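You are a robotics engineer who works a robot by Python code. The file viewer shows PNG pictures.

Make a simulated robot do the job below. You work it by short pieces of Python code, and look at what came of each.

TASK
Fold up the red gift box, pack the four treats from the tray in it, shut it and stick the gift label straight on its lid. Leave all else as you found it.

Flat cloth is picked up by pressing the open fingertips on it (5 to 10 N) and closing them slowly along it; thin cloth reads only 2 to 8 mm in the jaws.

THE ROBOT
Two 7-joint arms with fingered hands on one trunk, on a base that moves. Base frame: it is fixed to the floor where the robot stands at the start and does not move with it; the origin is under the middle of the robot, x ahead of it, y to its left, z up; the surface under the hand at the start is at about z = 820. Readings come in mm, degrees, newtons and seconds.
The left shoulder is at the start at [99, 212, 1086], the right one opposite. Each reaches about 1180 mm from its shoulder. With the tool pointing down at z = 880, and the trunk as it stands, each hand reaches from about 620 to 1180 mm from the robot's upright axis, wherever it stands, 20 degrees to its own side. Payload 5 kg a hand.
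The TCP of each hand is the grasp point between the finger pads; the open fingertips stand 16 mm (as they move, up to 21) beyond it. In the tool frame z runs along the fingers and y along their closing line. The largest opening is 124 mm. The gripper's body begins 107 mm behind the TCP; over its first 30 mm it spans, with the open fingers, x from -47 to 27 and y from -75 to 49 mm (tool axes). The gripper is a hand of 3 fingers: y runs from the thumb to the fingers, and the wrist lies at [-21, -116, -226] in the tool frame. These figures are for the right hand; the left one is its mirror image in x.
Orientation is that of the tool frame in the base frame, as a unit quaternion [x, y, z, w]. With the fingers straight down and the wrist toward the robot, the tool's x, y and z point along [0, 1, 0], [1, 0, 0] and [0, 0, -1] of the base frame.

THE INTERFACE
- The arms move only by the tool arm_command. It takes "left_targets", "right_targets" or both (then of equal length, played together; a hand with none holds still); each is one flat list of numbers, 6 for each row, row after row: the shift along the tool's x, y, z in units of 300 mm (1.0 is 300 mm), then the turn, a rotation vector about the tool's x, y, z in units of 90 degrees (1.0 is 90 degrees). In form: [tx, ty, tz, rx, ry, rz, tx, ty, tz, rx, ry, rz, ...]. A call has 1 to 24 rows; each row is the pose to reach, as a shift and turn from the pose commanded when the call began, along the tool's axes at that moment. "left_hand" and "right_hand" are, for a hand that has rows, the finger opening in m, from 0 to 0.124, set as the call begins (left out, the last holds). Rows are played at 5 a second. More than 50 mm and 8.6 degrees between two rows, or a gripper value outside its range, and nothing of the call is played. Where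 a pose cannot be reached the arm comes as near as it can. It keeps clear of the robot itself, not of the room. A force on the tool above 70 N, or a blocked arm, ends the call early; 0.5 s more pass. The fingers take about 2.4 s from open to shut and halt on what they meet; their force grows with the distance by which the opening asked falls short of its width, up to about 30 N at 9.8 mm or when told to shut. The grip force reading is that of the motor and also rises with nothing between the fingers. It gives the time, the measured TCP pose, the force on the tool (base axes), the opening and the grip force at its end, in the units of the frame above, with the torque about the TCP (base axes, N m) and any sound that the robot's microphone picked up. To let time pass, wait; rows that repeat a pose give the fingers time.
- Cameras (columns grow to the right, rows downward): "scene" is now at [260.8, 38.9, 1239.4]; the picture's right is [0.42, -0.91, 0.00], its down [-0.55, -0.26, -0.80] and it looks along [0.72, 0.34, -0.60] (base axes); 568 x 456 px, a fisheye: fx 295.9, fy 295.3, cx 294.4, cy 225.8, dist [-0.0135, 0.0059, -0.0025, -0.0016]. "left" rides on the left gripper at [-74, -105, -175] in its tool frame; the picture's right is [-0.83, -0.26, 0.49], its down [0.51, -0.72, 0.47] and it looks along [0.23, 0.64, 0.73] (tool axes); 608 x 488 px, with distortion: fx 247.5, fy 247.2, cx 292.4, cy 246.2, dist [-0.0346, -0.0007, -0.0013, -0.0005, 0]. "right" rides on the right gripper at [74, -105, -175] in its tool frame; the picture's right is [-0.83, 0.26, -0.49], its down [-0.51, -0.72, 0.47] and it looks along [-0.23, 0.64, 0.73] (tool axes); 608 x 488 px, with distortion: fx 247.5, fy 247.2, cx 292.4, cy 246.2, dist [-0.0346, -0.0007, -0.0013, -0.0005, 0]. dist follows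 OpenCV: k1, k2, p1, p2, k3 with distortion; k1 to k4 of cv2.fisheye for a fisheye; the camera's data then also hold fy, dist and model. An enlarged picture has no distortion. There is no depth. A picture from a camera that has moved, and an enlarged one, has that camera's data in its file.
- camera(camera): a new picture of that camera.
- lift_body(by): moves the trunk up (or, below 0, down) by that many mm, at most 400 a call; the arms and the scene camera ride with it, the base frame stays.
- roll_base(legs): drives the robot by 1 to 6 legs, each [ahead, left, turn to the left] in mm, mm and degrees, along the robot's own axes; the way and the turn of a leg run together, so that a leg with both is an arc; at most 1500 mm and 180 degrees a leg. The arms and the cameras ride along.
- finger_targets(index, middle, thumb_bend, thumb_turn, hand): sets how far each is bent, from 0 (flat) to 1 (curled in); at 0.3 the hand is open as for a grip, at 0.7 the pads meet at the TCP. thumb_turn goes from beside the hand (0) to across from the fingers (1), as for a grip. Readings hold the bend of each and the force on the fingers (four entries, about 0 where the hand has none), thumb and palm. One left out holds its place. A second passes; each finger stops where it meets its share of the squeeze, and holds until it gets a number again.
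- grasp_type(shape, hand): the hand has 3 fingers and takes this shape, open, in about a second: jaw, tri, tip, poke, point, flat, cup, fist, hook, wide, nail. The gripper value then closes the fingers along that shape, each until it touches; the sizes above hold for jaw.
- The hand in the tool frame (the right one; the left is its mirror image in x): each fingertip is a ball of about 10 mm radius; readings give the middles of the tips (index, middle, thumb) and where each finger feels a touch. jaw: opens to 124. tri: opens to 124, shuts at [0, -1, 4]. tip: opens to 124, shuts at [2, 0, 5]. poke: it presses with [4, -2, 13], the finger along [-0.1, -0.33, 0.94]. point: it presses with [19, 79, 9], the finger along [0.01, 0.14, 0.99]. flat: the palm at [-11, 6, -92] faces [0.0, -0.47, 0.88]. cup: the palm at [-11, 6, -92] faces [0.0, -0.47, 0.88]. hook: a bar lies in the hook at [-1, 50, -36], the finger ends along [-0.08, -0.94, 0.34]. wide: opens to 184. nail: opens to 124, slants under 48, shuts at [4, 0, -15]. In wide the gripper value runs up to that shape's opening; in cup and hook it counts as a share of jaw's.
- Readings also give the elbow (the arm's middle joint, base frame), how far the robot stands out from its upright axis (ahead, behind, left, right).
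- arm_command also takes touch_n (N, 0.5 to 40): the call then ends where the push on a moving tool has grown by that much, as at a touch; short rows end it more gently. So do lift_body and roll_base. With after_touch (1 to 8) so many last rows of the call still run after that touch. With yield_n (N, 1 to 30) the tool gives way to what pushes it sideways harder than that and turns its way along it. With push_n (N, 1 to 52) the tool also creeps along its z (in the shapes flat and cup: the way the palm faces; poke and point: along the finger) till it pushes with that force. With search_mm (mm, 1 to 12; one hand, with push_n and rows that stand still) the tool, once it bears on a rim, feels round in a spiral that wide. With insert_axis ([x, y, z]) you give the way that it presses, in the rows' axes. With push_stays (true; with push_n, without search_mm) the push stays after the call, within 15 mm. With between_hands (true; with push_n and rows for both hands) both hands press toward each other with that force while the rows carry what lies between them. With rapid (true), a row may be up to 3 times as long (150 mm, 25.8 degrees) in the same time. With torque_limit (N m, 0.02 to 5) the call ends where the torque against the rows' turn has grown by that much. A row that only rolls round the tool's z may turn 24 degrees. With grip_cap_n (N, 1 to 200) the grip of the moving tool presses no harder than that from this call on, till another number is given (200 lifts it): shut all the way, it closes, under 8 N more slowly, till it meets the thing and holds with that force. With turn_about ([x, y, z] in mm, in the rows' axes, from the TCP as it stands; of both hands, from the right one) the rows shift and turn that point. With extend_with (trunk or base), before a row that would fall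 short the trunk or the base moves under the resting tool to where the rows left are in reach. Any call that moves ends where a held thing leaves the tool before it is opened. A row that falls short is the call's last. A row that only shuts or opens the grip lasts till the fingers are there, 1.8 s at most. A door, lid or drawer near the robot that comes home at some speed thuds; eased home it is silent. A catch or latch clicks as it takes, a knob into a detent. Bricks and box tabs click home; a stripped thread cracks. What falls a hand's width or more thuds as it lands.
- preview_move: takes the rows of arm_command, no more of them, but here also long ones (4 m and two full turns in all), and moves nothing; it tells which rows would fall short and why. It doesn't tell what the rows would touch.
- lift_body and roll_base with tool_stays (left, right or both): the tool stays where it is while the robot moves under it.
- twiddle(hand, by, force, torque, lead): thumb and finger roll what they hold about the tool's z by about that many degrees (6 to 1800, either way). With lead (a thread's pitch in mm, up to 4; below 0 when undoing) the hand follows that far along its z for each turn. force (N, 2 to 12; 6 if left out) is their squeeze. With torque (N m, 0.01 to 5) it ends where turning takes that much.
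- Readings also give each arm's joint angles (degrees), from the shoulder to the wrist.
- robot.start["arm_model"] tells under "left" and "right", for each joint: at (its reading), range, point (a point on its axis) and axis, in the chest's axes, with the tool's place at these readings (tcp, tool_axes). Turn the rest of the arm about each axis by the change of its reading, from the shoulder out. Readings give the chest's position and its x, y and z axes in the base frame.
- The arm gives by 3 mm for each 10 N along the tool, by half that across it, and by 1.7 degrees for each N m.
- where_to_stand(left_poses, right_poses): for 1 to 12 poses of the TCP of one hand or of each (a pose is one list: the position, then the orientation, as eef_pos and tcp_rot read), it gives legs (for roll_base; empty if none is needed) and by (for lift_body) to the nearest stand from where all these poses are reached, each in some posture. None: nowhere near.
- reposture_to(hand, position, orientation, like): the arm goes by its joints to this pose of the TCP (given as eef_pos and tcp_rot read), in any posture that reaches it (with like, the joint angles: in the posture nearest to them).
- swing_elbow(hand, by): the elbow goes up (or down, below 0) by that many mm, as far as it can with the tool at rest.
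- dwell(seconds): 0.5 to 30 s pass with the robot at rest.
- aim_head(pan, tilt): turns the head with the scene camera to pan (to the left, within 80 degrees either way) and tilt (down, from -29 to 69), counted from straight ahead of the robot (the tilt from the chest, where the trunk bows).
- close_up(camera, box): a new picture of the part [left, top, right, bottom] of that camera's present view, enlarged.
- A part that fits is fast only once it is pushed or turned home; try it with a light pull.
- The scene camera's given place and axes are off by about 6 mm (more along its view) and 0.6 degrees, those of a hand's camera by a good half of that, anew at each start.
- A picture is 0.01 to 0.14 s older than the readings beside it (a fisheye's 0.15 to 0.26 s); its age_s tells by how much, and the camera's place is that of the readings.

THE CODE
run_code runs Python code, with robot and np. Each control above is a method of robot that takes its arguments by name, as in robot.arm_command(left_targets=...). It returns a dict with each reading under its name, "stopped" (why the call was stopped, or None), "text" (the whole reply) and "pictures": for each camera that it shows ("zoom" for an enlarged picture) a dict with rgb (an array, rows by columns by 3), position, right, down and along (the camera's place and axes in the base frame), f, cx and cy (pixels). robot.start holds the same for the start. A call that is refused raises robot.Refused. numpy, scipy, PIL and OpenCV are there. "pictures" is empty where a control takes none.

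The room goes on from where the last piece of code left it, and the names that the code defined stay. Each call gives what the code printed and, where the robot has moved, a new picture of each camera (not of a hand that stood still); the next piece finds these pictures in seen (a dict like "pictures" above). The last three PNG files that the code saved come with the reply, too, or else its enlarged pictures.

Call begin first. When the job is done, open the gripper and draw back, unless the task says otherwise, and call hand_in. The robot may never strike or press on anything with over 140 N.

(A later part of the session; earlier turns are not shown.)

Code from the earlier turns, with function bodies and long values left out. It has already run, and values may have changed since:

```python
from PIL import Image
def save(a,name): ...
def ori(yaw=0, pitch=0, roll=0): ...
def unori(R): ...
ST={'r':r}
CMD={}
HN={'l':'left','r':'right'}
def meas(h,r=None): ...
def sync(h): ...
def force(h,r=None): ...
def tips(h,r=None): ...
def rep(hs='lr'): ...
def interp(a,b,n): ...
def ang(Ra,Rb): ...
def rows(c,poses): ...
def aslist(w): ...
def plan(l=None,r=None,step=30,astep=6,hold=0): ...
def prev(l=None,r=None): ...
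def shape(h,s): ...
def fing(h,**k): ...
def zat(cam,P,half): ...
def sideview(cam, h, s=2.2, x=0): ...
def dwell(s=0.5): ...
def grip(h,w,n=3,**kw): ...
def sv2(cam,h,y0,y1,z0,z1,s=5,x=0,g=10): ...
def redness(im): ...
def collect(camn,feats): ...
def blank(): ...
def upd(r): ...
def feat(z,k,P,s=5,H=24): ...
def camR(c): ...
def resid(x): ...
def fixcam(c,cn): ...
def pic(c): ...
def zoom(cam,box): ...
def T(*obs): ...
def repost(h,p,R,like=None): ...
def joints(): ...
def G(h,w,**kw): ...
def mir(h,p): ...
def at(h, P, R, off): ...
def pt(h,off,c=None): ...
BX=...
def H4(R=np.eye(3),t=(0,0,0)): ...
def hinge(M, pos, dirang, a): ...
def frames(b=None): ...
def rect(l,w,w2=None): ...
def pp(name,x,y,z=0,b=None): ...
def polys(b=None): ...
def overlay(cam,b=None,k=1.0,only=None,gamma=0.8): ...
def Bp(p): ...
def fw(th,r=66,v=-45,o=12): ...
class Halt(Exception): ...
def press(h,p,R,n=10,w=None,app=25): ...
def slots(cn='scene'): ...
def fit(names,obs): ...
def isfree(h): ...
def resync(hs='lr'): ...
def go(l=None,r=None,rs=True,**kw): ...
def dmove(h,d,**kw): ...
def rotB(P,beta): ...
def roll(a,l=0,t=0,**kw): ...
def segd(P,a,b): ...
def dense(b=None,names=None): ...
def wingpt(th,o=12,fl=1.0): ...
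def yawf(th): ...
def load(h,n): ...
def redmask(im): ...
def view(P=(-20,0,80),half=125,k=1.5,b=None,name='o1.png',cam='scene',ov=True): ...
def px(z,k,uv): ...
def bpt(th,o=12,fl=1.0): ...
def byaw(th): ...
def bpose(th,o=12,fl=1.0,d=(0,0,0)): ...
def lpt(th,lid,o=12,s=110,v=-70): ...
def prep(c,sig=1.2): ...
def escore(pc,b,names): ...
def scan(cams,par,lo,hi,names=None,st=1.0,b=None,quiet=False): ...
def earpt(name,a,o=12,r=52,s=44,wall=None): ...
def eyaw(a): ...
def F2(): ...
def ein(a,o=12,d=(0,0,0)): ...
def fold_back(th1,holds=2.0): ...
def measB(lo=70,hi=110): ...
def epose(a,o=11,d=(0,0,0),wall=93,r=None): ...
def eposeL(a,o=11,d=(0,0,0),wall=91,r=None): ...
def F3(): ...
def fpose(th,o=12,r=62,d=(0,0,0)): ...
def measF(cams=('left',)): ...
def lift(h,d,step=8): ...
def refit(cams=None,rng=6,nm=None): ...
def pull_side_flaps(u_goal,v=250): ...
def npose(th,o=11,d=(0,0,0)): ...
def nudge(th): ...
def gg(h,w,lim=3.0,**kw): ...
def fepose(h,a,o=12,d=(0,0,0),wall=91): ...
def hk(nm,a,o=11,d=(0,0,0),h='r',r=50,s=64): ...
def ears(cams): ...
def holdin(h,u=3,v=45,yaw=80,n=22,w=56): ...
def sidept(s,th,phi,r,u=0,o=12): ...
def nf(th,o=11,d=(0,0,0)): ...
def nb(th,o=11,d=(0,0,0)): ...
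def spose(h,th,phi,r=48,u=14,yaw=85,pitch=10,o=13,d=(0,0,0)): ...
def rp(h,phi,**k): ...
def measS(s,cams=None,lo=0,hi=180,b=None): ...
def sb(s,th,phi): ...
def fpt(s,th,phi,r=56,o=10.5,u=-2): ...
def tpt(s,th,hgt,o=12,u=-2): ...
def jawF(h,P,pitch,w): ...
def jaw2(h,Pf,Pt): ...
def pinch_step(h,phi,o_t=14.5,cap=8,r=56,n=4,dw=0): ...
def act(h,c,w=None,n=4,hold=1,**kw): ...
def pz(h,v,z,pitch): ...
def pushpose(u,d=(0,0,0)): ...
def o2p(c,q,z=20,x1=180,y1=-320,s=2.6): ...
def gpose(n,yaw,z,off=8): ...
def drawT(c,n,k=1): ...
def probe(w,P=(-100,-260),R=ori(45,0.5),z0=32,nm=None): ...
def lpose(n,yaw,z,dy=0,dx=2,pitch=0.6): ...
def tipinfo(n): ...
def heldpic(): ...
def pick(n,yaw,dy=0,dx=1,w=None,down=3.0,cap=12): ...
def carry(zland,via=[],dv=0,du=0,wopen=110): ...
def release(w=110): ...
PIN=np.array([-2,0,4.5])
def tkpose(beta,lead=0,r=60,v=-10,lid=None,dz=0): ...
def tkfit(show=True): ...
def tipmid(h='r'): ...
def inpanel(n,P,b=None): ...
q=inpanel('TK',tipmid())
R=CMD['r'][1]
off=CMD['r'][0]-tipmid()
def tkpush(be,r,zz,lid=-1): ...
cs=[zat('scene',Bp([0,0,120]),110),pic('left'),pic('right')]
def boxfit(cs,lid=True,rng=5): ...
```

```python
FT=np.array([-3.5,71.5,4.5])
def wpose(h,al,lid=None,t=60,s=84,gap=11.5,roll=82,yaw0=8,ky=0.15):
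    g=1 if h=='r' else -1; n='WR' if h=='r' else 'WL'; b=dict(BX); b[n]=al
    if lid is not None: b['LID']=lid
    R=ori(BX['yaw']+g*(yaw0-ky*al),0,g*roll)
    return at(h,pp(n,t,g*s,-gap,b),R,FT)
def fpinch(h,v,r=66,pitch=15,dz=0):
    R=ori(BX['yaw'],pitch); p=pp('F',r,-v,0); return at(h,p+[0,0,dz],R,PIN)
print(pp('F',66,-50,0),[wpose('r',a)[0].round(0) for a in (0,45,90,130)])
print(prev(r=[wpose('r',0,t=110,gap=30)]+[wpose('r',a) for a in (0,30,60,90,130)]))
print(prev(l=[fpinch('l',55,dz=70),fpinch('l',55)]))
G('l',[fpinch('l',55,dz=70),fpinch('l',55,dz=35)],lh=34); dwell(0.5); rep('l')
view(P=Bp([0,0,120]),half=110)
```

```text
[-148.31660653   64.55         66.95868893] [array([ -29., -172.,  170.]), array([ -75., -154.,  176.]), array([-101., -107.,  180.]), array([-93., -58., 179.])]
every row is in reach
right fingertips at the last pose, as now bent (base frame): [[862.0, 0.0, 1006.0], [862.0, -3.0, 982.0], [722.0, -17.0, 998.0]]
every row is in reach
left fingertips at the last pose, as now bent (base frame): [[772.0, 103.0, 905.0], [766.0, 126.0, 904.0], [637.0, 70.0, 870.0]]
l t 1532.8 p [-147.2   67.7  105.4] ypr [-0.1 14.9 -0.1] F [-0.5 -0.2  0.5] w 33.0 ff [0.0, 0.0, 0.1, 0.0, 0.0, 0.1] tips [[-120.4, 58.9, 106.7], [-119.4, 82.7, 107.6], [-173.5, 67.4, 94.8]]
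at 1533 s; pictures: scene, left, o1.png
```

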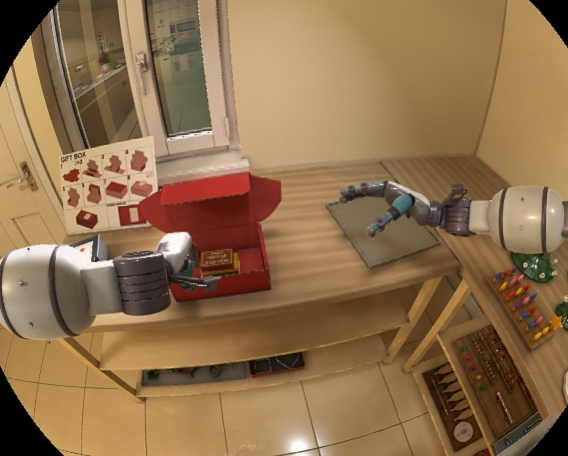

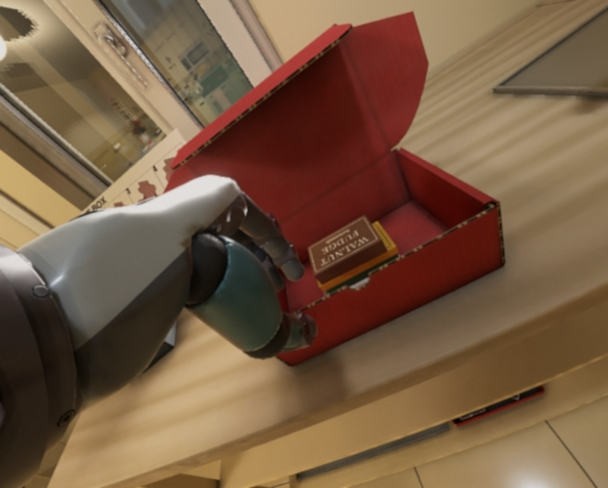

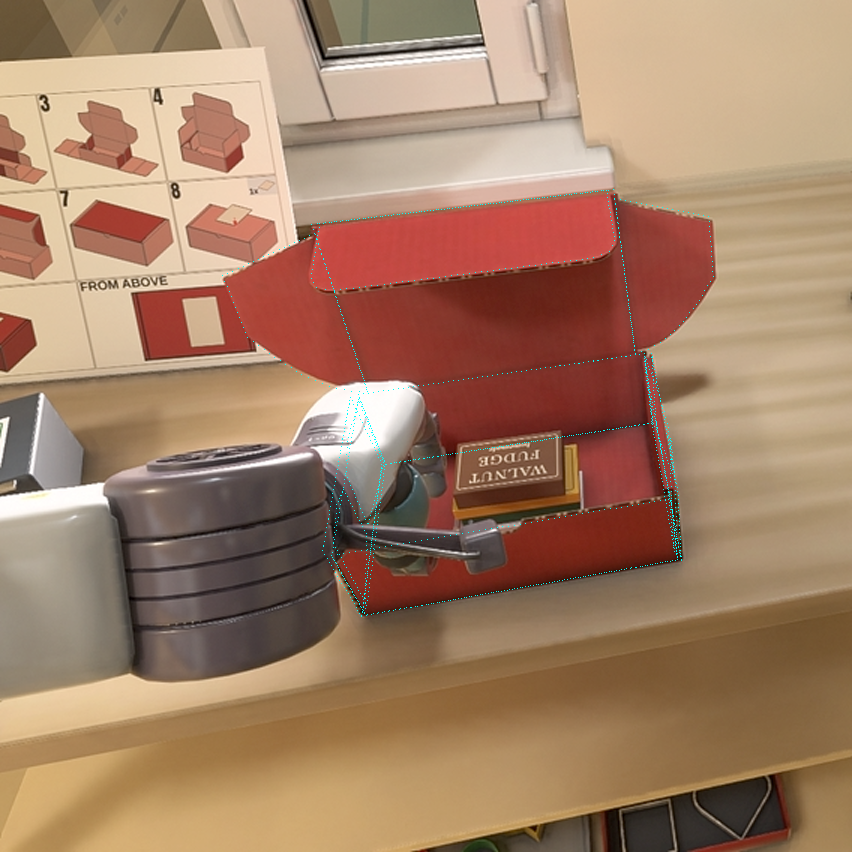

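```python
def fhold(h,v,n=8):
    G(h,fpinch(h,v,pitch=6,dz=35),step=10); gg(h,fpinch(h,v,pitch=6,r=64),lim=2.5)
    grip(h,0,n=8,grip_cap_n=25); rep(h); sync(h)
    for i in range(3):
        dmove(h,[0,0,-2.2],step=2.2,hold=3,tol=20); f=ST['r'][HN[h]+'_mean force']; print(f)
        if f[2]>n*0.8: break
fhold('l',55)
G('r',[wpose('r',0,t=120,gap=30),wpose('r',0,gap=26)],step=15); rep('r')
def wfit(h,show=True,rng=20):
    n='WR' if h=='r' else 'WL'; cs=[zat('scene',Bp([30,0,150]),100),pic('left'),pic('right')]
    for it in range(2):
        scan(cs,'LID',BX['LID']-12,BX['LID']+12,names=['LID','TK'],quiet=True); scan(cs,n,BX[n]-rng,BX[n]+rng,names=[n],quiet=True)
    print('LID',BX['LID'],n,BX[n])
    if show: save(overlay(cs[0],k=1.3),'o1.png'); save(overlay(cs[1 if h=='r' else 2],k=1.3),'o2.png')
for al,lid in ((0,-6),(15,0),(30,6),(45,8)):
    res=G('r',wpose('r',al,lid=lid),rs=False,step=5,hold=3,tol=20,touch_n=5); print(al,ST['r'].get('right_mean force'),ST['r']['right_finger forces'][:2])
    if res['stopped']: break
BX['WR']=al; BX['LID']=lid; wfit('r')
```

```text
[0.1, 0.0, 0.1, 0.0, 0.0, 0.0] [-0.8 -0.5  0.5]
l t 1538.4 p [-146.    68.8   68.7] ypr [-0.2  6.2  0.1] F [-0.4 -0.1 -0.3] w 0.0 ff [14.4, 10.1, 0.0, 0.1, 25.1, 0.0] tips [[-137.4, 60.4, 64.4], [-136.3, 84.8, 65.1], [-153.3, 69.3, 63.1]]
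[-0.65, 0.08, 3.72]
[-0.95, 1.08, 7.74]
r t 1543.6 p [ -13.9 -170.7  168.9] ypr [ 7.7  0.1 81.8] F [-0.1  0.4  0.2] w 117.7 ff [0.0, 0.0, 0.0, 0.0, 0.0, 0.0] tips [[54.9, -156.5, 177.6], [54.2, -158.6, 151.8], [-84.6, -177.9, 168.4]]
0 [-0.12, 0.04, -0.15] [0.2, 0.0]
15 [1.24, 0.09, -0.44] [1.6, 0.1]
30 [2.05, -0.76, -0.22] [1.7, 0.0]
45 [2.71, -1.24, 0.02] [2.3, 0.0]
LID 11.75 WR 50.5
at 1552 s; pictures: scene, right, left, o1.png, o2.png
```

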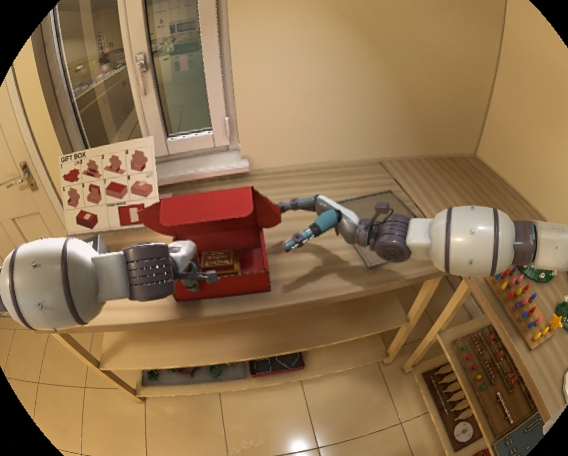

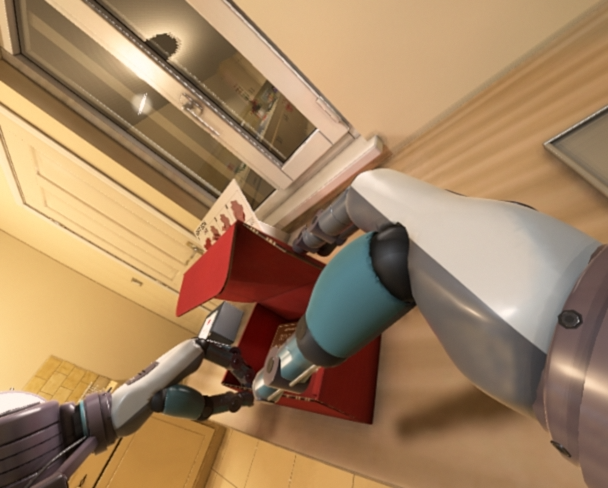

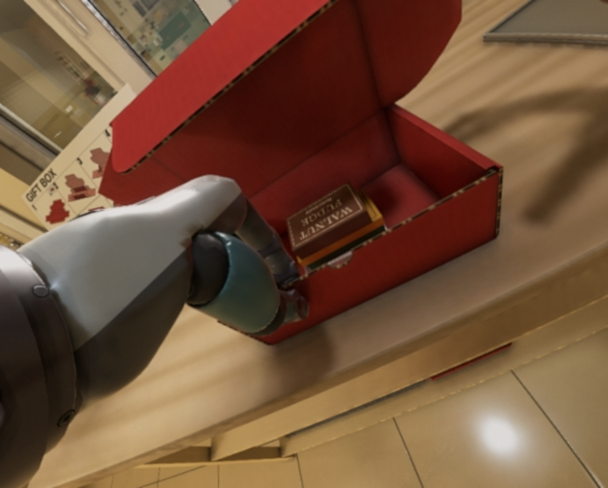

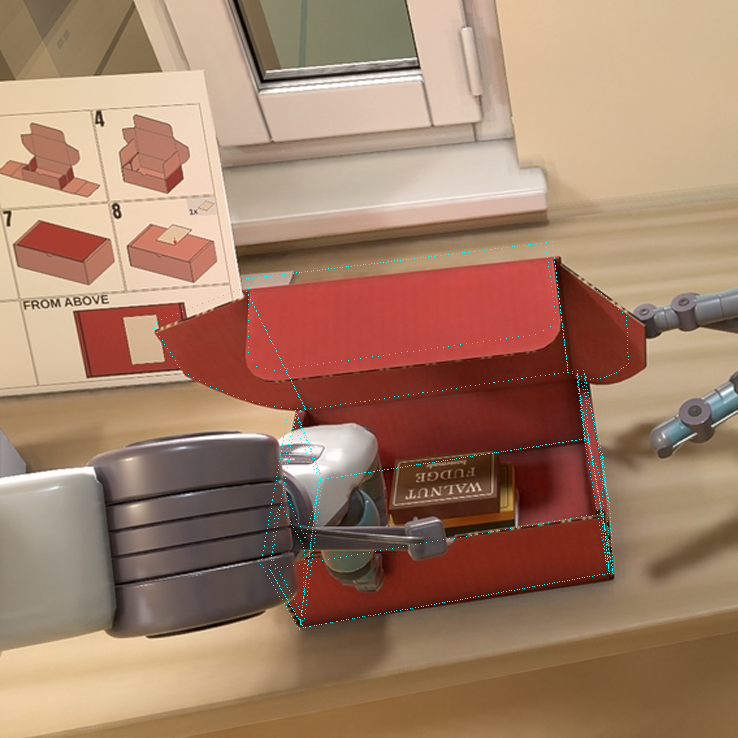

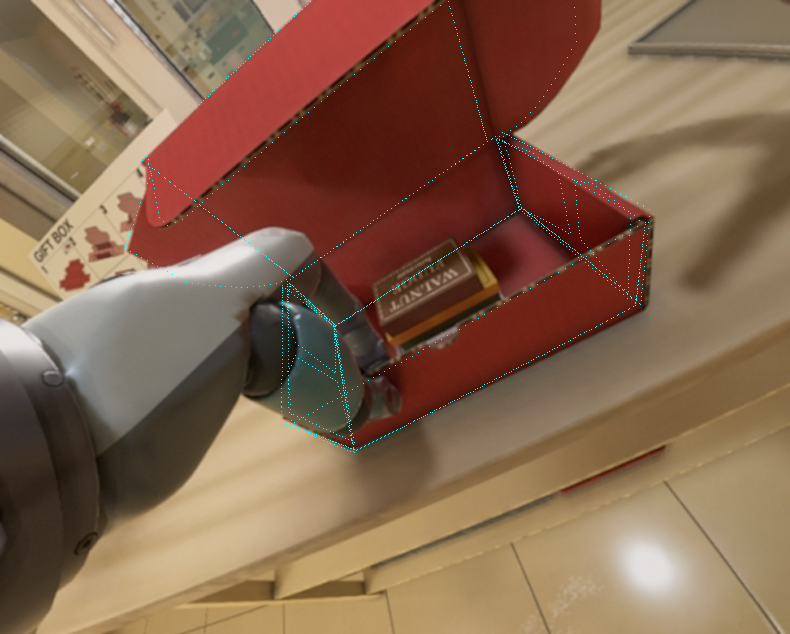

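```python
BX['LID']=19; BX['WR']=28
cs=[zat('scene',Bp([30,0,150]),100),pic('left'),pic('right')]
boxfit(cs,rng=4); wfit('r',rng=12); print([inpanel('WR',t).round(1) for t in tips('r')]); rep('l')
```

```text
{'u': -65.8, 'v': 14.3, 'yaw': -1.6, 'LID': 12.8, 'TK': 98.8, 'WL': 0, 'WR': 28}
LID 13.0 WR 35.25
[array([55.8, 98.1,  0.8]), array([ 55.2,  72.9, -10.5]), array([139.3, 115. ,  95.9])]
l t 1551.8 p [-146.9   68.1   67.5] ypr [-0.2  6.2  0.3] F [-0.6 -0.1  6.4] w 0.0 ff [16.2, 11.0, 0.0, 0.0, 28.4, 0.1] tips [[-138.1, 62.1, 64.1], [-137.6, 83.2, 62.9], [-154.7, 69.8, 62.6]]
at 1552 s; pictures: o1.png, o2.png
```

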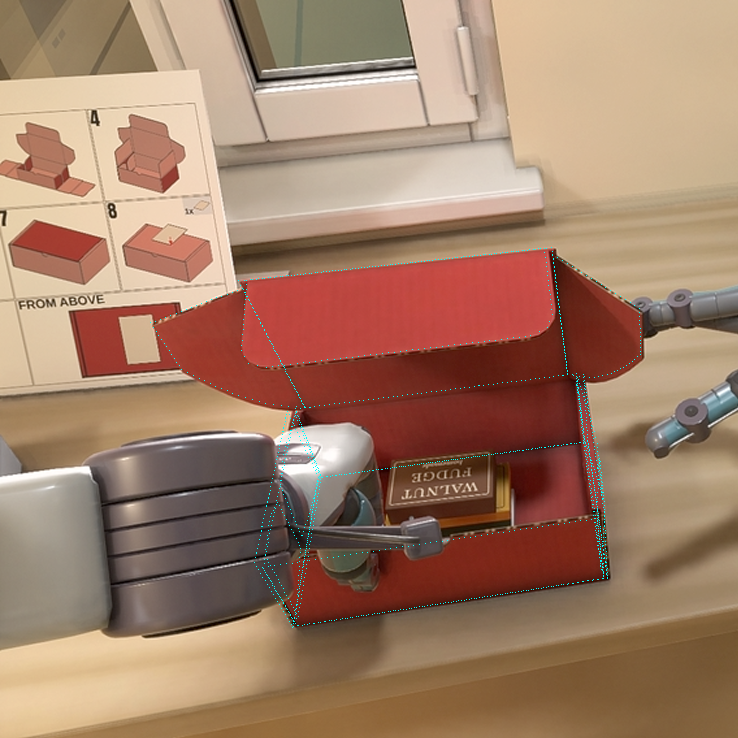

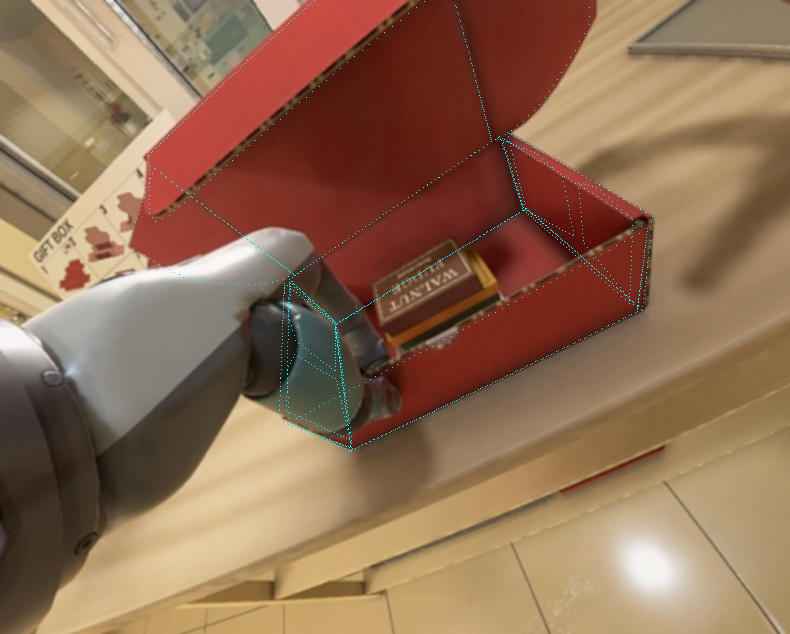

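```python
print(ST['r']['right_fingertips'],ST['r']['right_bend'])
dwell(1.0); print(ST['r']['right_fingertips'],ST['r']['right_bend'],ST['r']['right_finger forces'],ST['r']['right_mean force']); rep('r')
print([inpanel('WR',t).round(1) for t in tips('r')])
zr=zoom('right',[190,180,370,340]); save(overlay(zr,k=1.3),'o2.png')
z=zat('scene',pp('WR',50,80),40); save(overlay(z,k=1.2),'o1.png')
```

```text
[[7.9, 56.3, 8.3], [-15.8, 70.1, 4.9], [0.0, -71.0, 2.4]] [0.37, 0.31, 0.33, 0.97]
[[9.6, 70.0, 4.9], [-14.7, 70.0, 4.7], [0.0, -71.0, 2.4]] [0.32, 0.31, 0.33, 0.97] [0.1, 1.5, 0.0, 0.1, 0.0, 0.0] [1.56, -0.56, 0.3]
r t 1553.3 p [ -93.8 -155.6  167.7] ypr [ 1.3 -0.1 81.8] F [ 1.5 -0.5 -0.5] w 116.0 ff [0.1, 1.5, 0.0, 0.1, 0.0, 0.0] tips [[-23.9, -147.7, 176.4], [-23.9, -151.4, 152.4], [-164.8, -154.9, 167.5]]
[array([ 50.1,  97.5, -12.8]), array([ 55.6,  73.9, -11.4]), array([139.9, 115. ,  95. ])]
at 1553 s; pictures: scene, o2.png, o1.png
```

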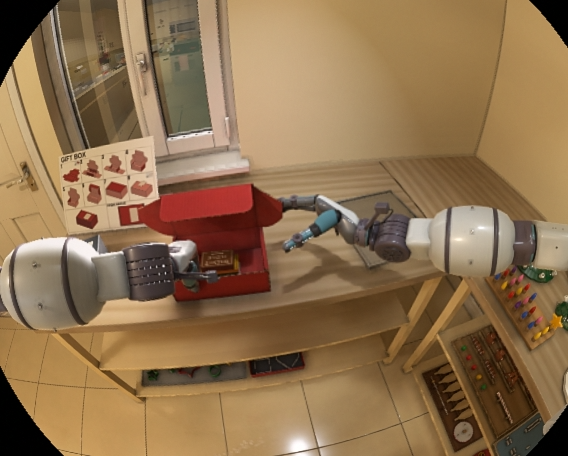

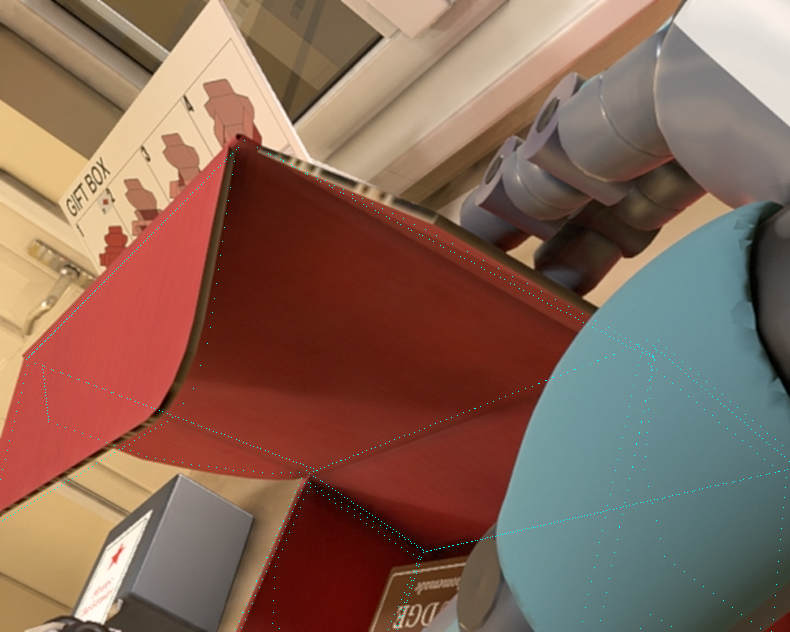

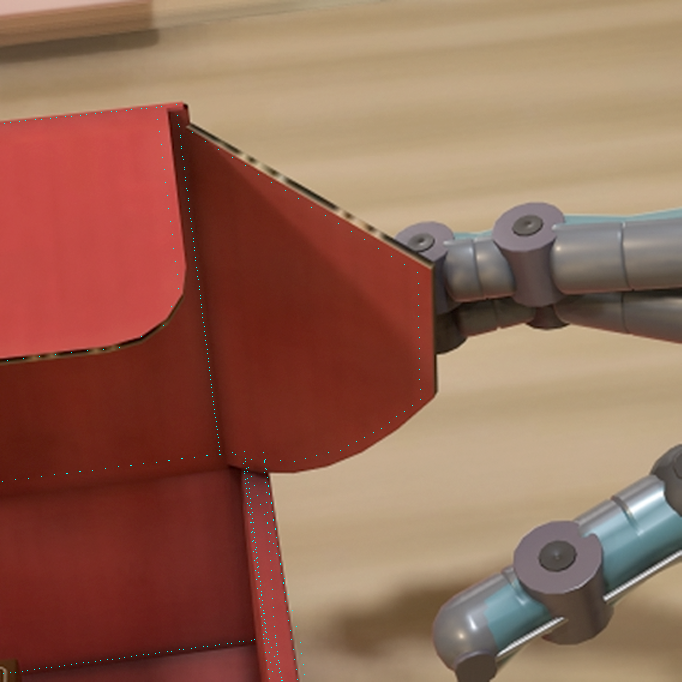

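```python
for al,lid in ((55,7),(68,5),(80,2),(92,0)):
    res=G('r',wpose('r',al,lid=lid),rs=False,step=5,hold=3,tol=20,touch_n=5); print(al,ST['r'].get('right_mean force'),ST['r']['right_finger forces'][:2],ST['r']['right_bend'])
    if res['stopped']: break
BX['WR']=al; BX['LID']=5; BX['TK']=106; wfit('r'); print([inpanel('WR',t).round(1) for t in tips('r')])
```

```text
55 [2.22, -1.06, -0.33] [0.4, 2.0] [0.32, 0.31, 0.33, 0.97]
68 [1.82, -1.8, -0.6] [1.7, 0.7] [0.3, 0.31, 0.33, 0.97]
80 [1.9, -2.11, -0.94] [2.2, 0.0] [0.31, 0.31, 0.33, 0.97]
92 [1.09, -1.61, 0.17] [1.3, 0.5] [0.3, 0.31, 0.33, 0.97]
LID 3.25 WR 105.0
[array([ 51.6, 100.3, -23.2]), array([ 51.7,  74.5, -26.1]), array([190.5,  93.5, -48.2])]
at 1560 s; pictures: scene, right, o1.png, o2.png
```

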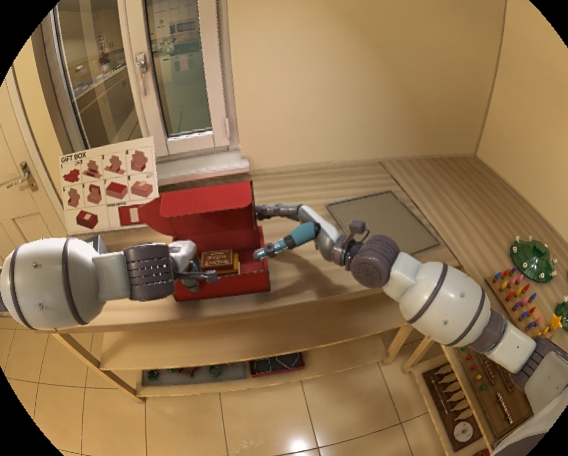

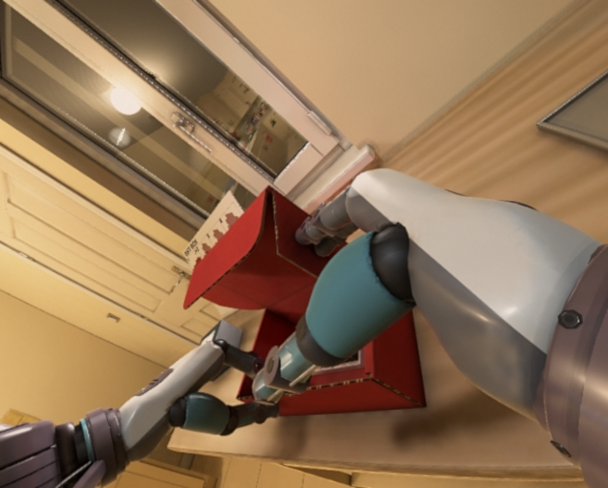

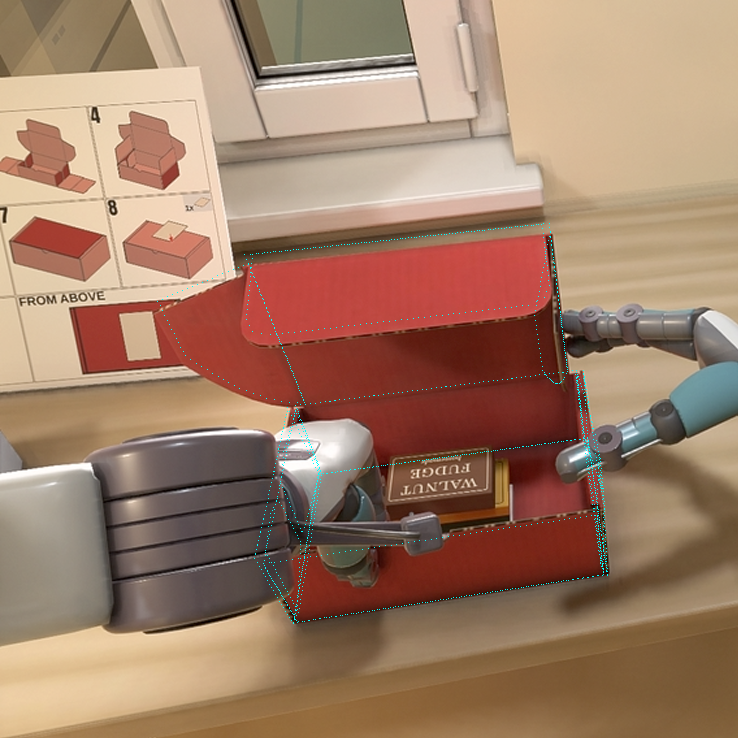

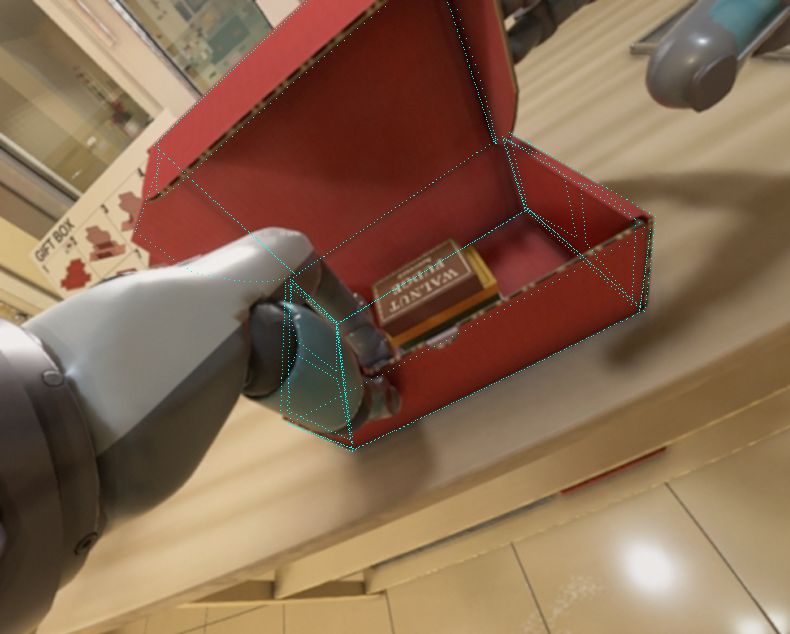

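```python
for al,lid in ((104,0),(116,-2),(128,-4)):
    res=G('r',wpose('r',al,lid=lid,ky=0.13),rs=False,step=5,hold=3,tol=20,touch_n=5); print(al,ST['r'].get('right_mean force'),ST['r']['right_finger forces'][:2],ST['r']['right_bend'])
    if res['stopped']: break
dwell(2.5)
BX['WR']=al; BX['LID']=0; wfit('r',rng=12); print([inpanel('WR',t).round(1) for t in tips('r')])
a=np.array(Image.open('o2.png'))
G('r',[wpose('r',105,lid=-2),wpose('r',85,lid=-2),wpose('r',85,lid=-2,gap=35)],rs=False,step=6); dwell(1)
BX['WR']=100; wfit('r',rng=14); save(a,'o3.png')
```

```text
104 [0.58, -1.8, 0.54] [0.3, 1.3] [0.31, 0.31, 0.33, 0.97]
116 [0.23, -2.17, 0.3] [1.9, 0.0] [0.31, 0.31, 0.3, 0.97]
128 [-0.13, -1.8, 0.18] [1.8, 0.1] [0.31, 0.31, 0.3, 0.97]
LID -7.0 WR 134.25
[array([ 71.1,  89.8, -24.1]), array([ 60.2,  67.7, -20.9]), array([ 175.3,   60.8, -103.6])]
LID -6.75 WR 94.25
at 1572 s; pictures: scene, right, o1.png, o2.png, o3.png
```

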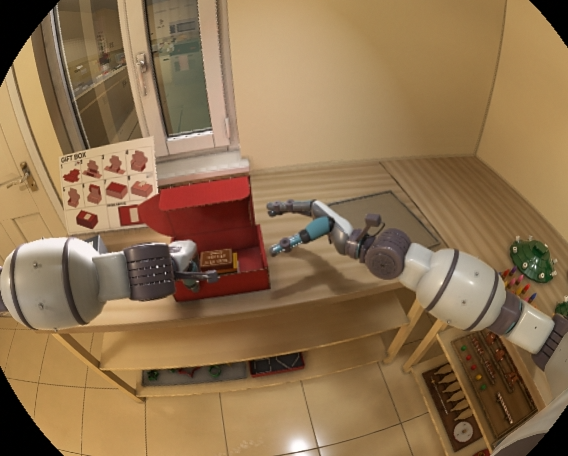

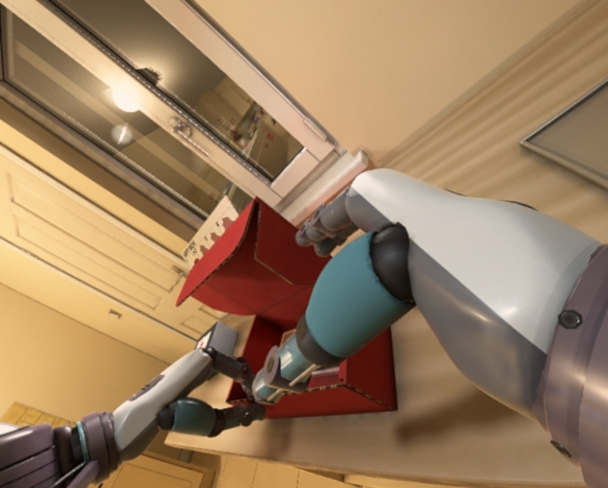

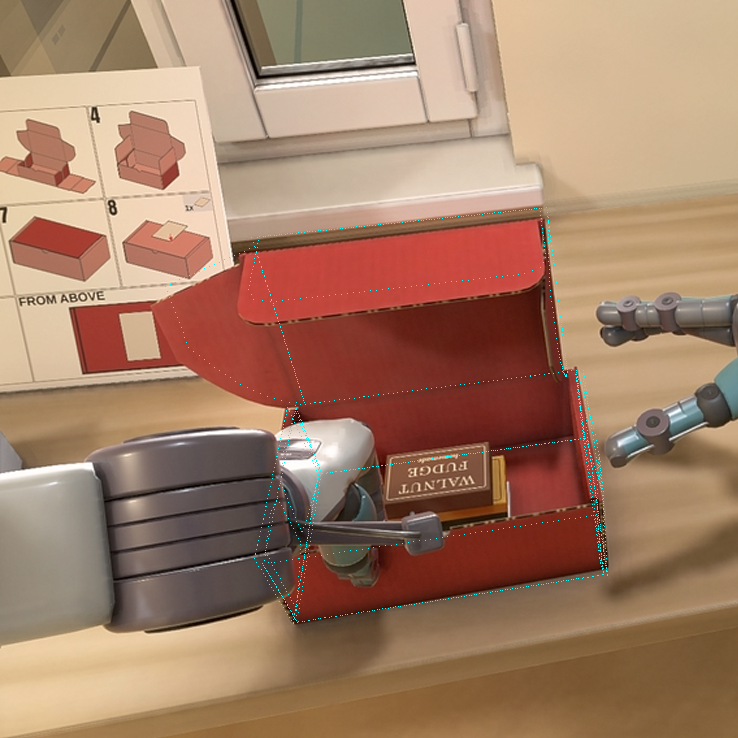

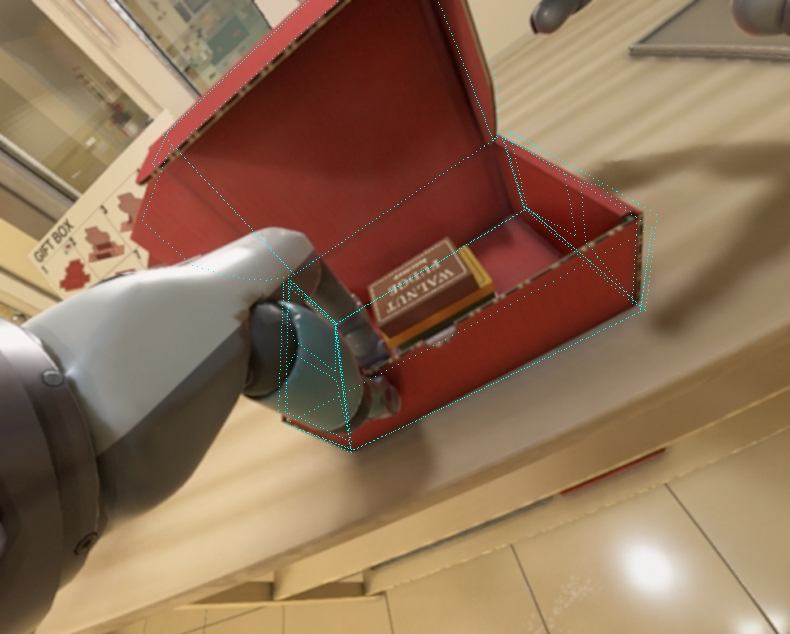

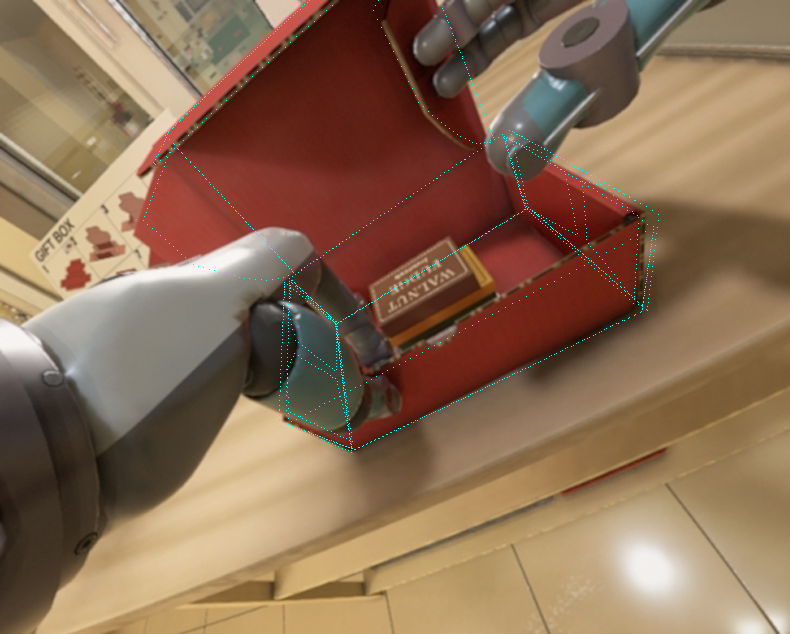

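```python
cs=[zat('scene',Bp([30,0,150]),100),pic('left'),pic('right')]
BX['yaw']=1.0; BX['v']+=2; BX['u']+=2; BX['LID']=-3; BX['TK']=106
boxfit(cs,rng=5); wfit('r',rng=12)
```

```text
{'u': -62.5, 'v': 18.3, 'yaw': 1.0, 'LID': -0.2, 'TK': 100.5, 'WL': 0, 'WR': 94.2}
LID 2.25 WR 94.5
at 1572 s; pictures: o1.png, o2.png
```

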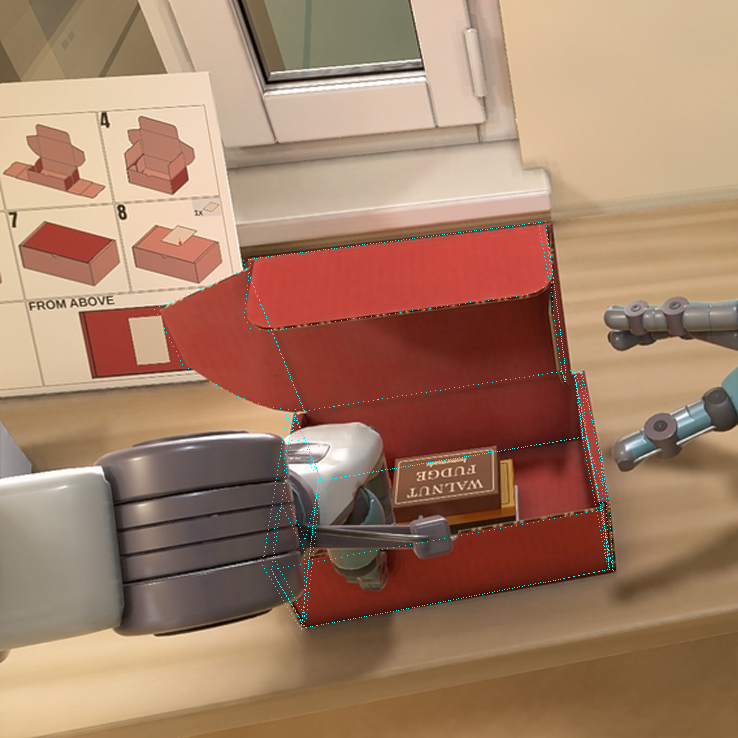

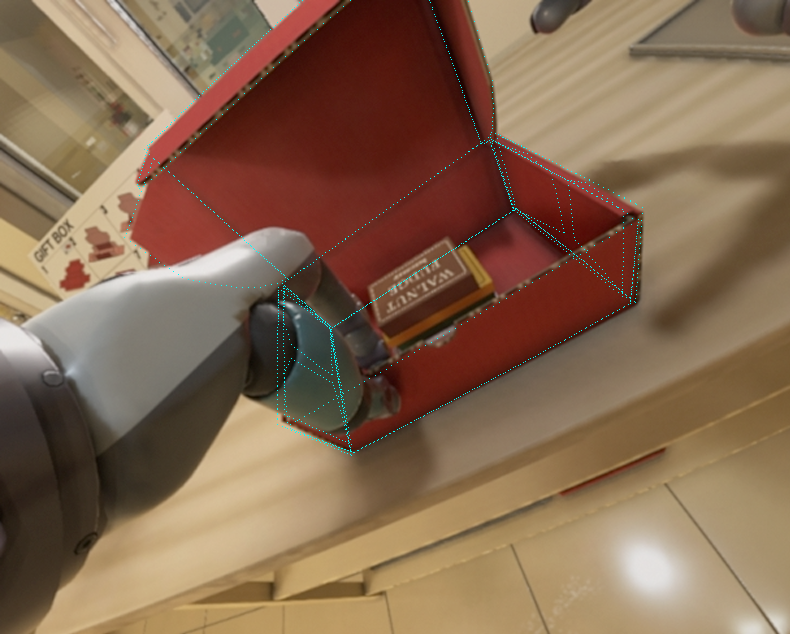

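```python
G('r',wpose('r',92,lid=2,t=56),rs=False,step=8)
for al,lid in ((110,1),(122,-1),(131,-3)):
    res=G('r',wpose('r',al,lid=lid,ky=0.13,t=56),rs=False,step=5,hold=3,tol=20,touch_n=5); print(al,ST['r'].get('right_mean force'),ST['r']['right_finger forces'][:2])
    if res['stopped']: break
dwell(2.5); BX['WR']=128; wfit('r',rng=10,show=False)
G('r',[wpose('r',108,lid=0,t=56),wpose('r',90,lid=0,t=56),wpose('r',90,lid=0,gap=45)],rs=False,step=6); dwell(1)
BX['WR']=102
cs=[zat('scene',Bp([30,0,150]),100),pic('left'),pic('right')]; boxfit(cs,rng=3); wfit('r',rng=12)
```

```text
110 [0.57, -1.21, -0.32] [0.7, 0.0]
122 [0.05, -1.84, -0.16] [1.4, 0.0]
131 [-0.65, -1.37, 0.52] [1.7, 0.1]
LID -4.0 WR 133.25
{'u': -62.0, 'v': 18.3, 'yaw': 0.7, 'LID': 1.0, 'TK': 98.5, 'WL': 0, 'WR': 102}
LID 1.0 WR 106.25
at 1585 s; pictures: scene, right, o1.png, o2.png
```

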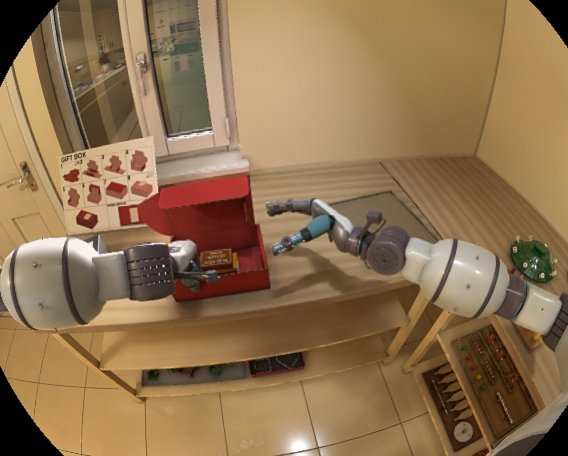

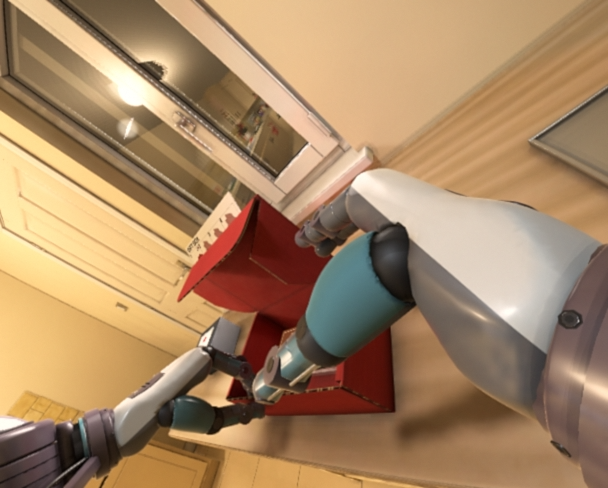

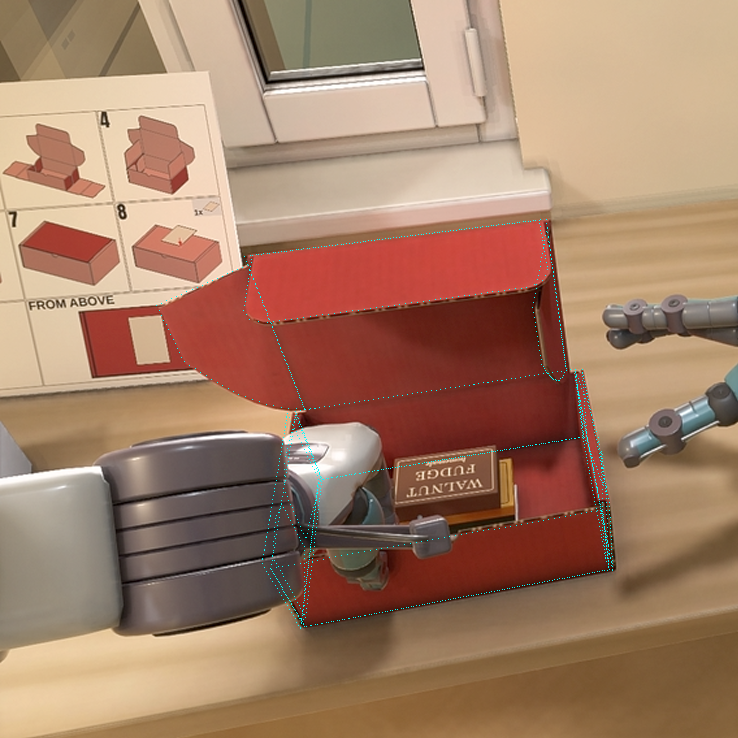

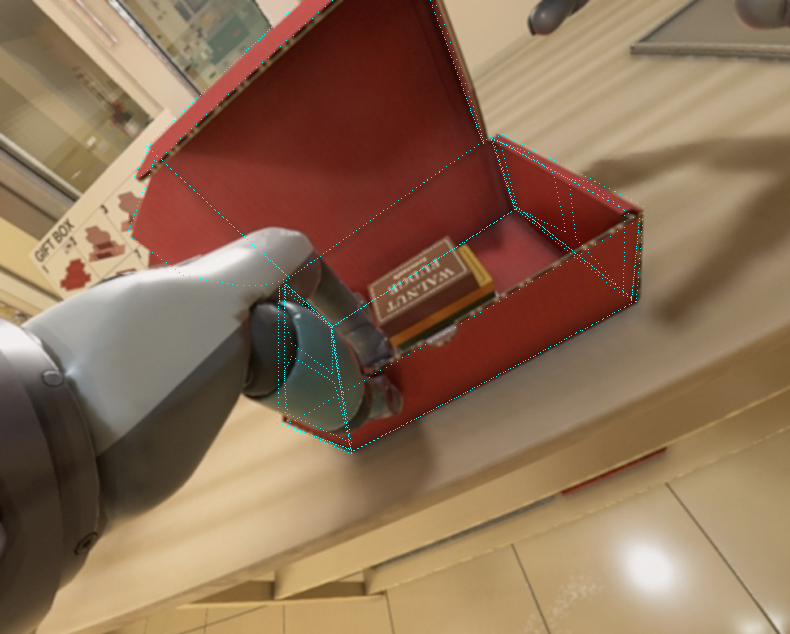

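```python
dmove('l',[0,0,4],step=2,tol=20); grip('l',34,n=5,grip_cap_n=200); sync('l'); lift('l',[0,0,45],step=12)
lw=[(np.array([-170,150,170.]),ori(0,5,-15)),(np.array([-140,290,190.]),ori(-5,0,-55)),wpose('l',0,t=125,gap=30),wpose('l',0,gap=24)]
print(prev(l=lw+[wpose('l',a) for a in (0,45,90,130)]))
rw=[(CMD['r'][0]+[-30,-30,0],CMD['r'][1]),(np.array([-160,-140,170.]),ori(0,5,30)),fpinch('r',-55,pitch=6,dz=75),fpinch('r',-55,pitch=6,dz=36)]
print(prev(r=rw))
G('l',lw[:3],lh=120); G('r',rw,rh=34); rep()
cs=[zat('scene',Bp([30,0,150]),100),pic('left'),pic('right')]; boxfit(cs,rng=3); wfit('r',rng=8)
```

```text
every row is in reach
left fingertips at the last pose, as now bent (base frame): [[766.0, 132.0, 1000.0], [763.0, 135.0, 978.0], [716.0, 108.0, 993.0]]
every row is in reach
right fingertips at the last pose, as now bent (base frame): [[798.0, 21.0, 929.0], [807.0, -1.0, 929.0], [670.0, -29.0, 916.0]]
l t 1598.4 p [-20.9 269.6 172.5] ypr [ -7.4  -0.2 -82.1] F [ 0.7 -0.2  0.7] w 116.4 ff [0.0, 0.1, 0.1, 0.0, 0.0, 0.0] tips [[46.0, 254.6, 180.5], [46.8, 256.8, 156.7], [-91.7, 275.8, 171.7]]
r t 1598.4 p [-144.2  -35.7  106. ] ypr [ 0.5  6.1 -0.1] F [-0.6 -0.   0.1] w 34.2 ff [0.0, 0.0, 0.0, 0.0, 0.0, 0.0] tips [[-117.6, -27.7, 103.5], [-116.1, -51.0, 104.5], [-171.5, -36.4, 100.1]]
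{'u': -62.5, 'v': 16.3, 'yaw': 0.7, 'LID': 1.8, 'TK': 97.5, 'WL': 0, 'WR': 106.2}
LID 1.75 WR 102.75
at 1598 s; pictures: scene, right, left, o1.png, o2.png
```

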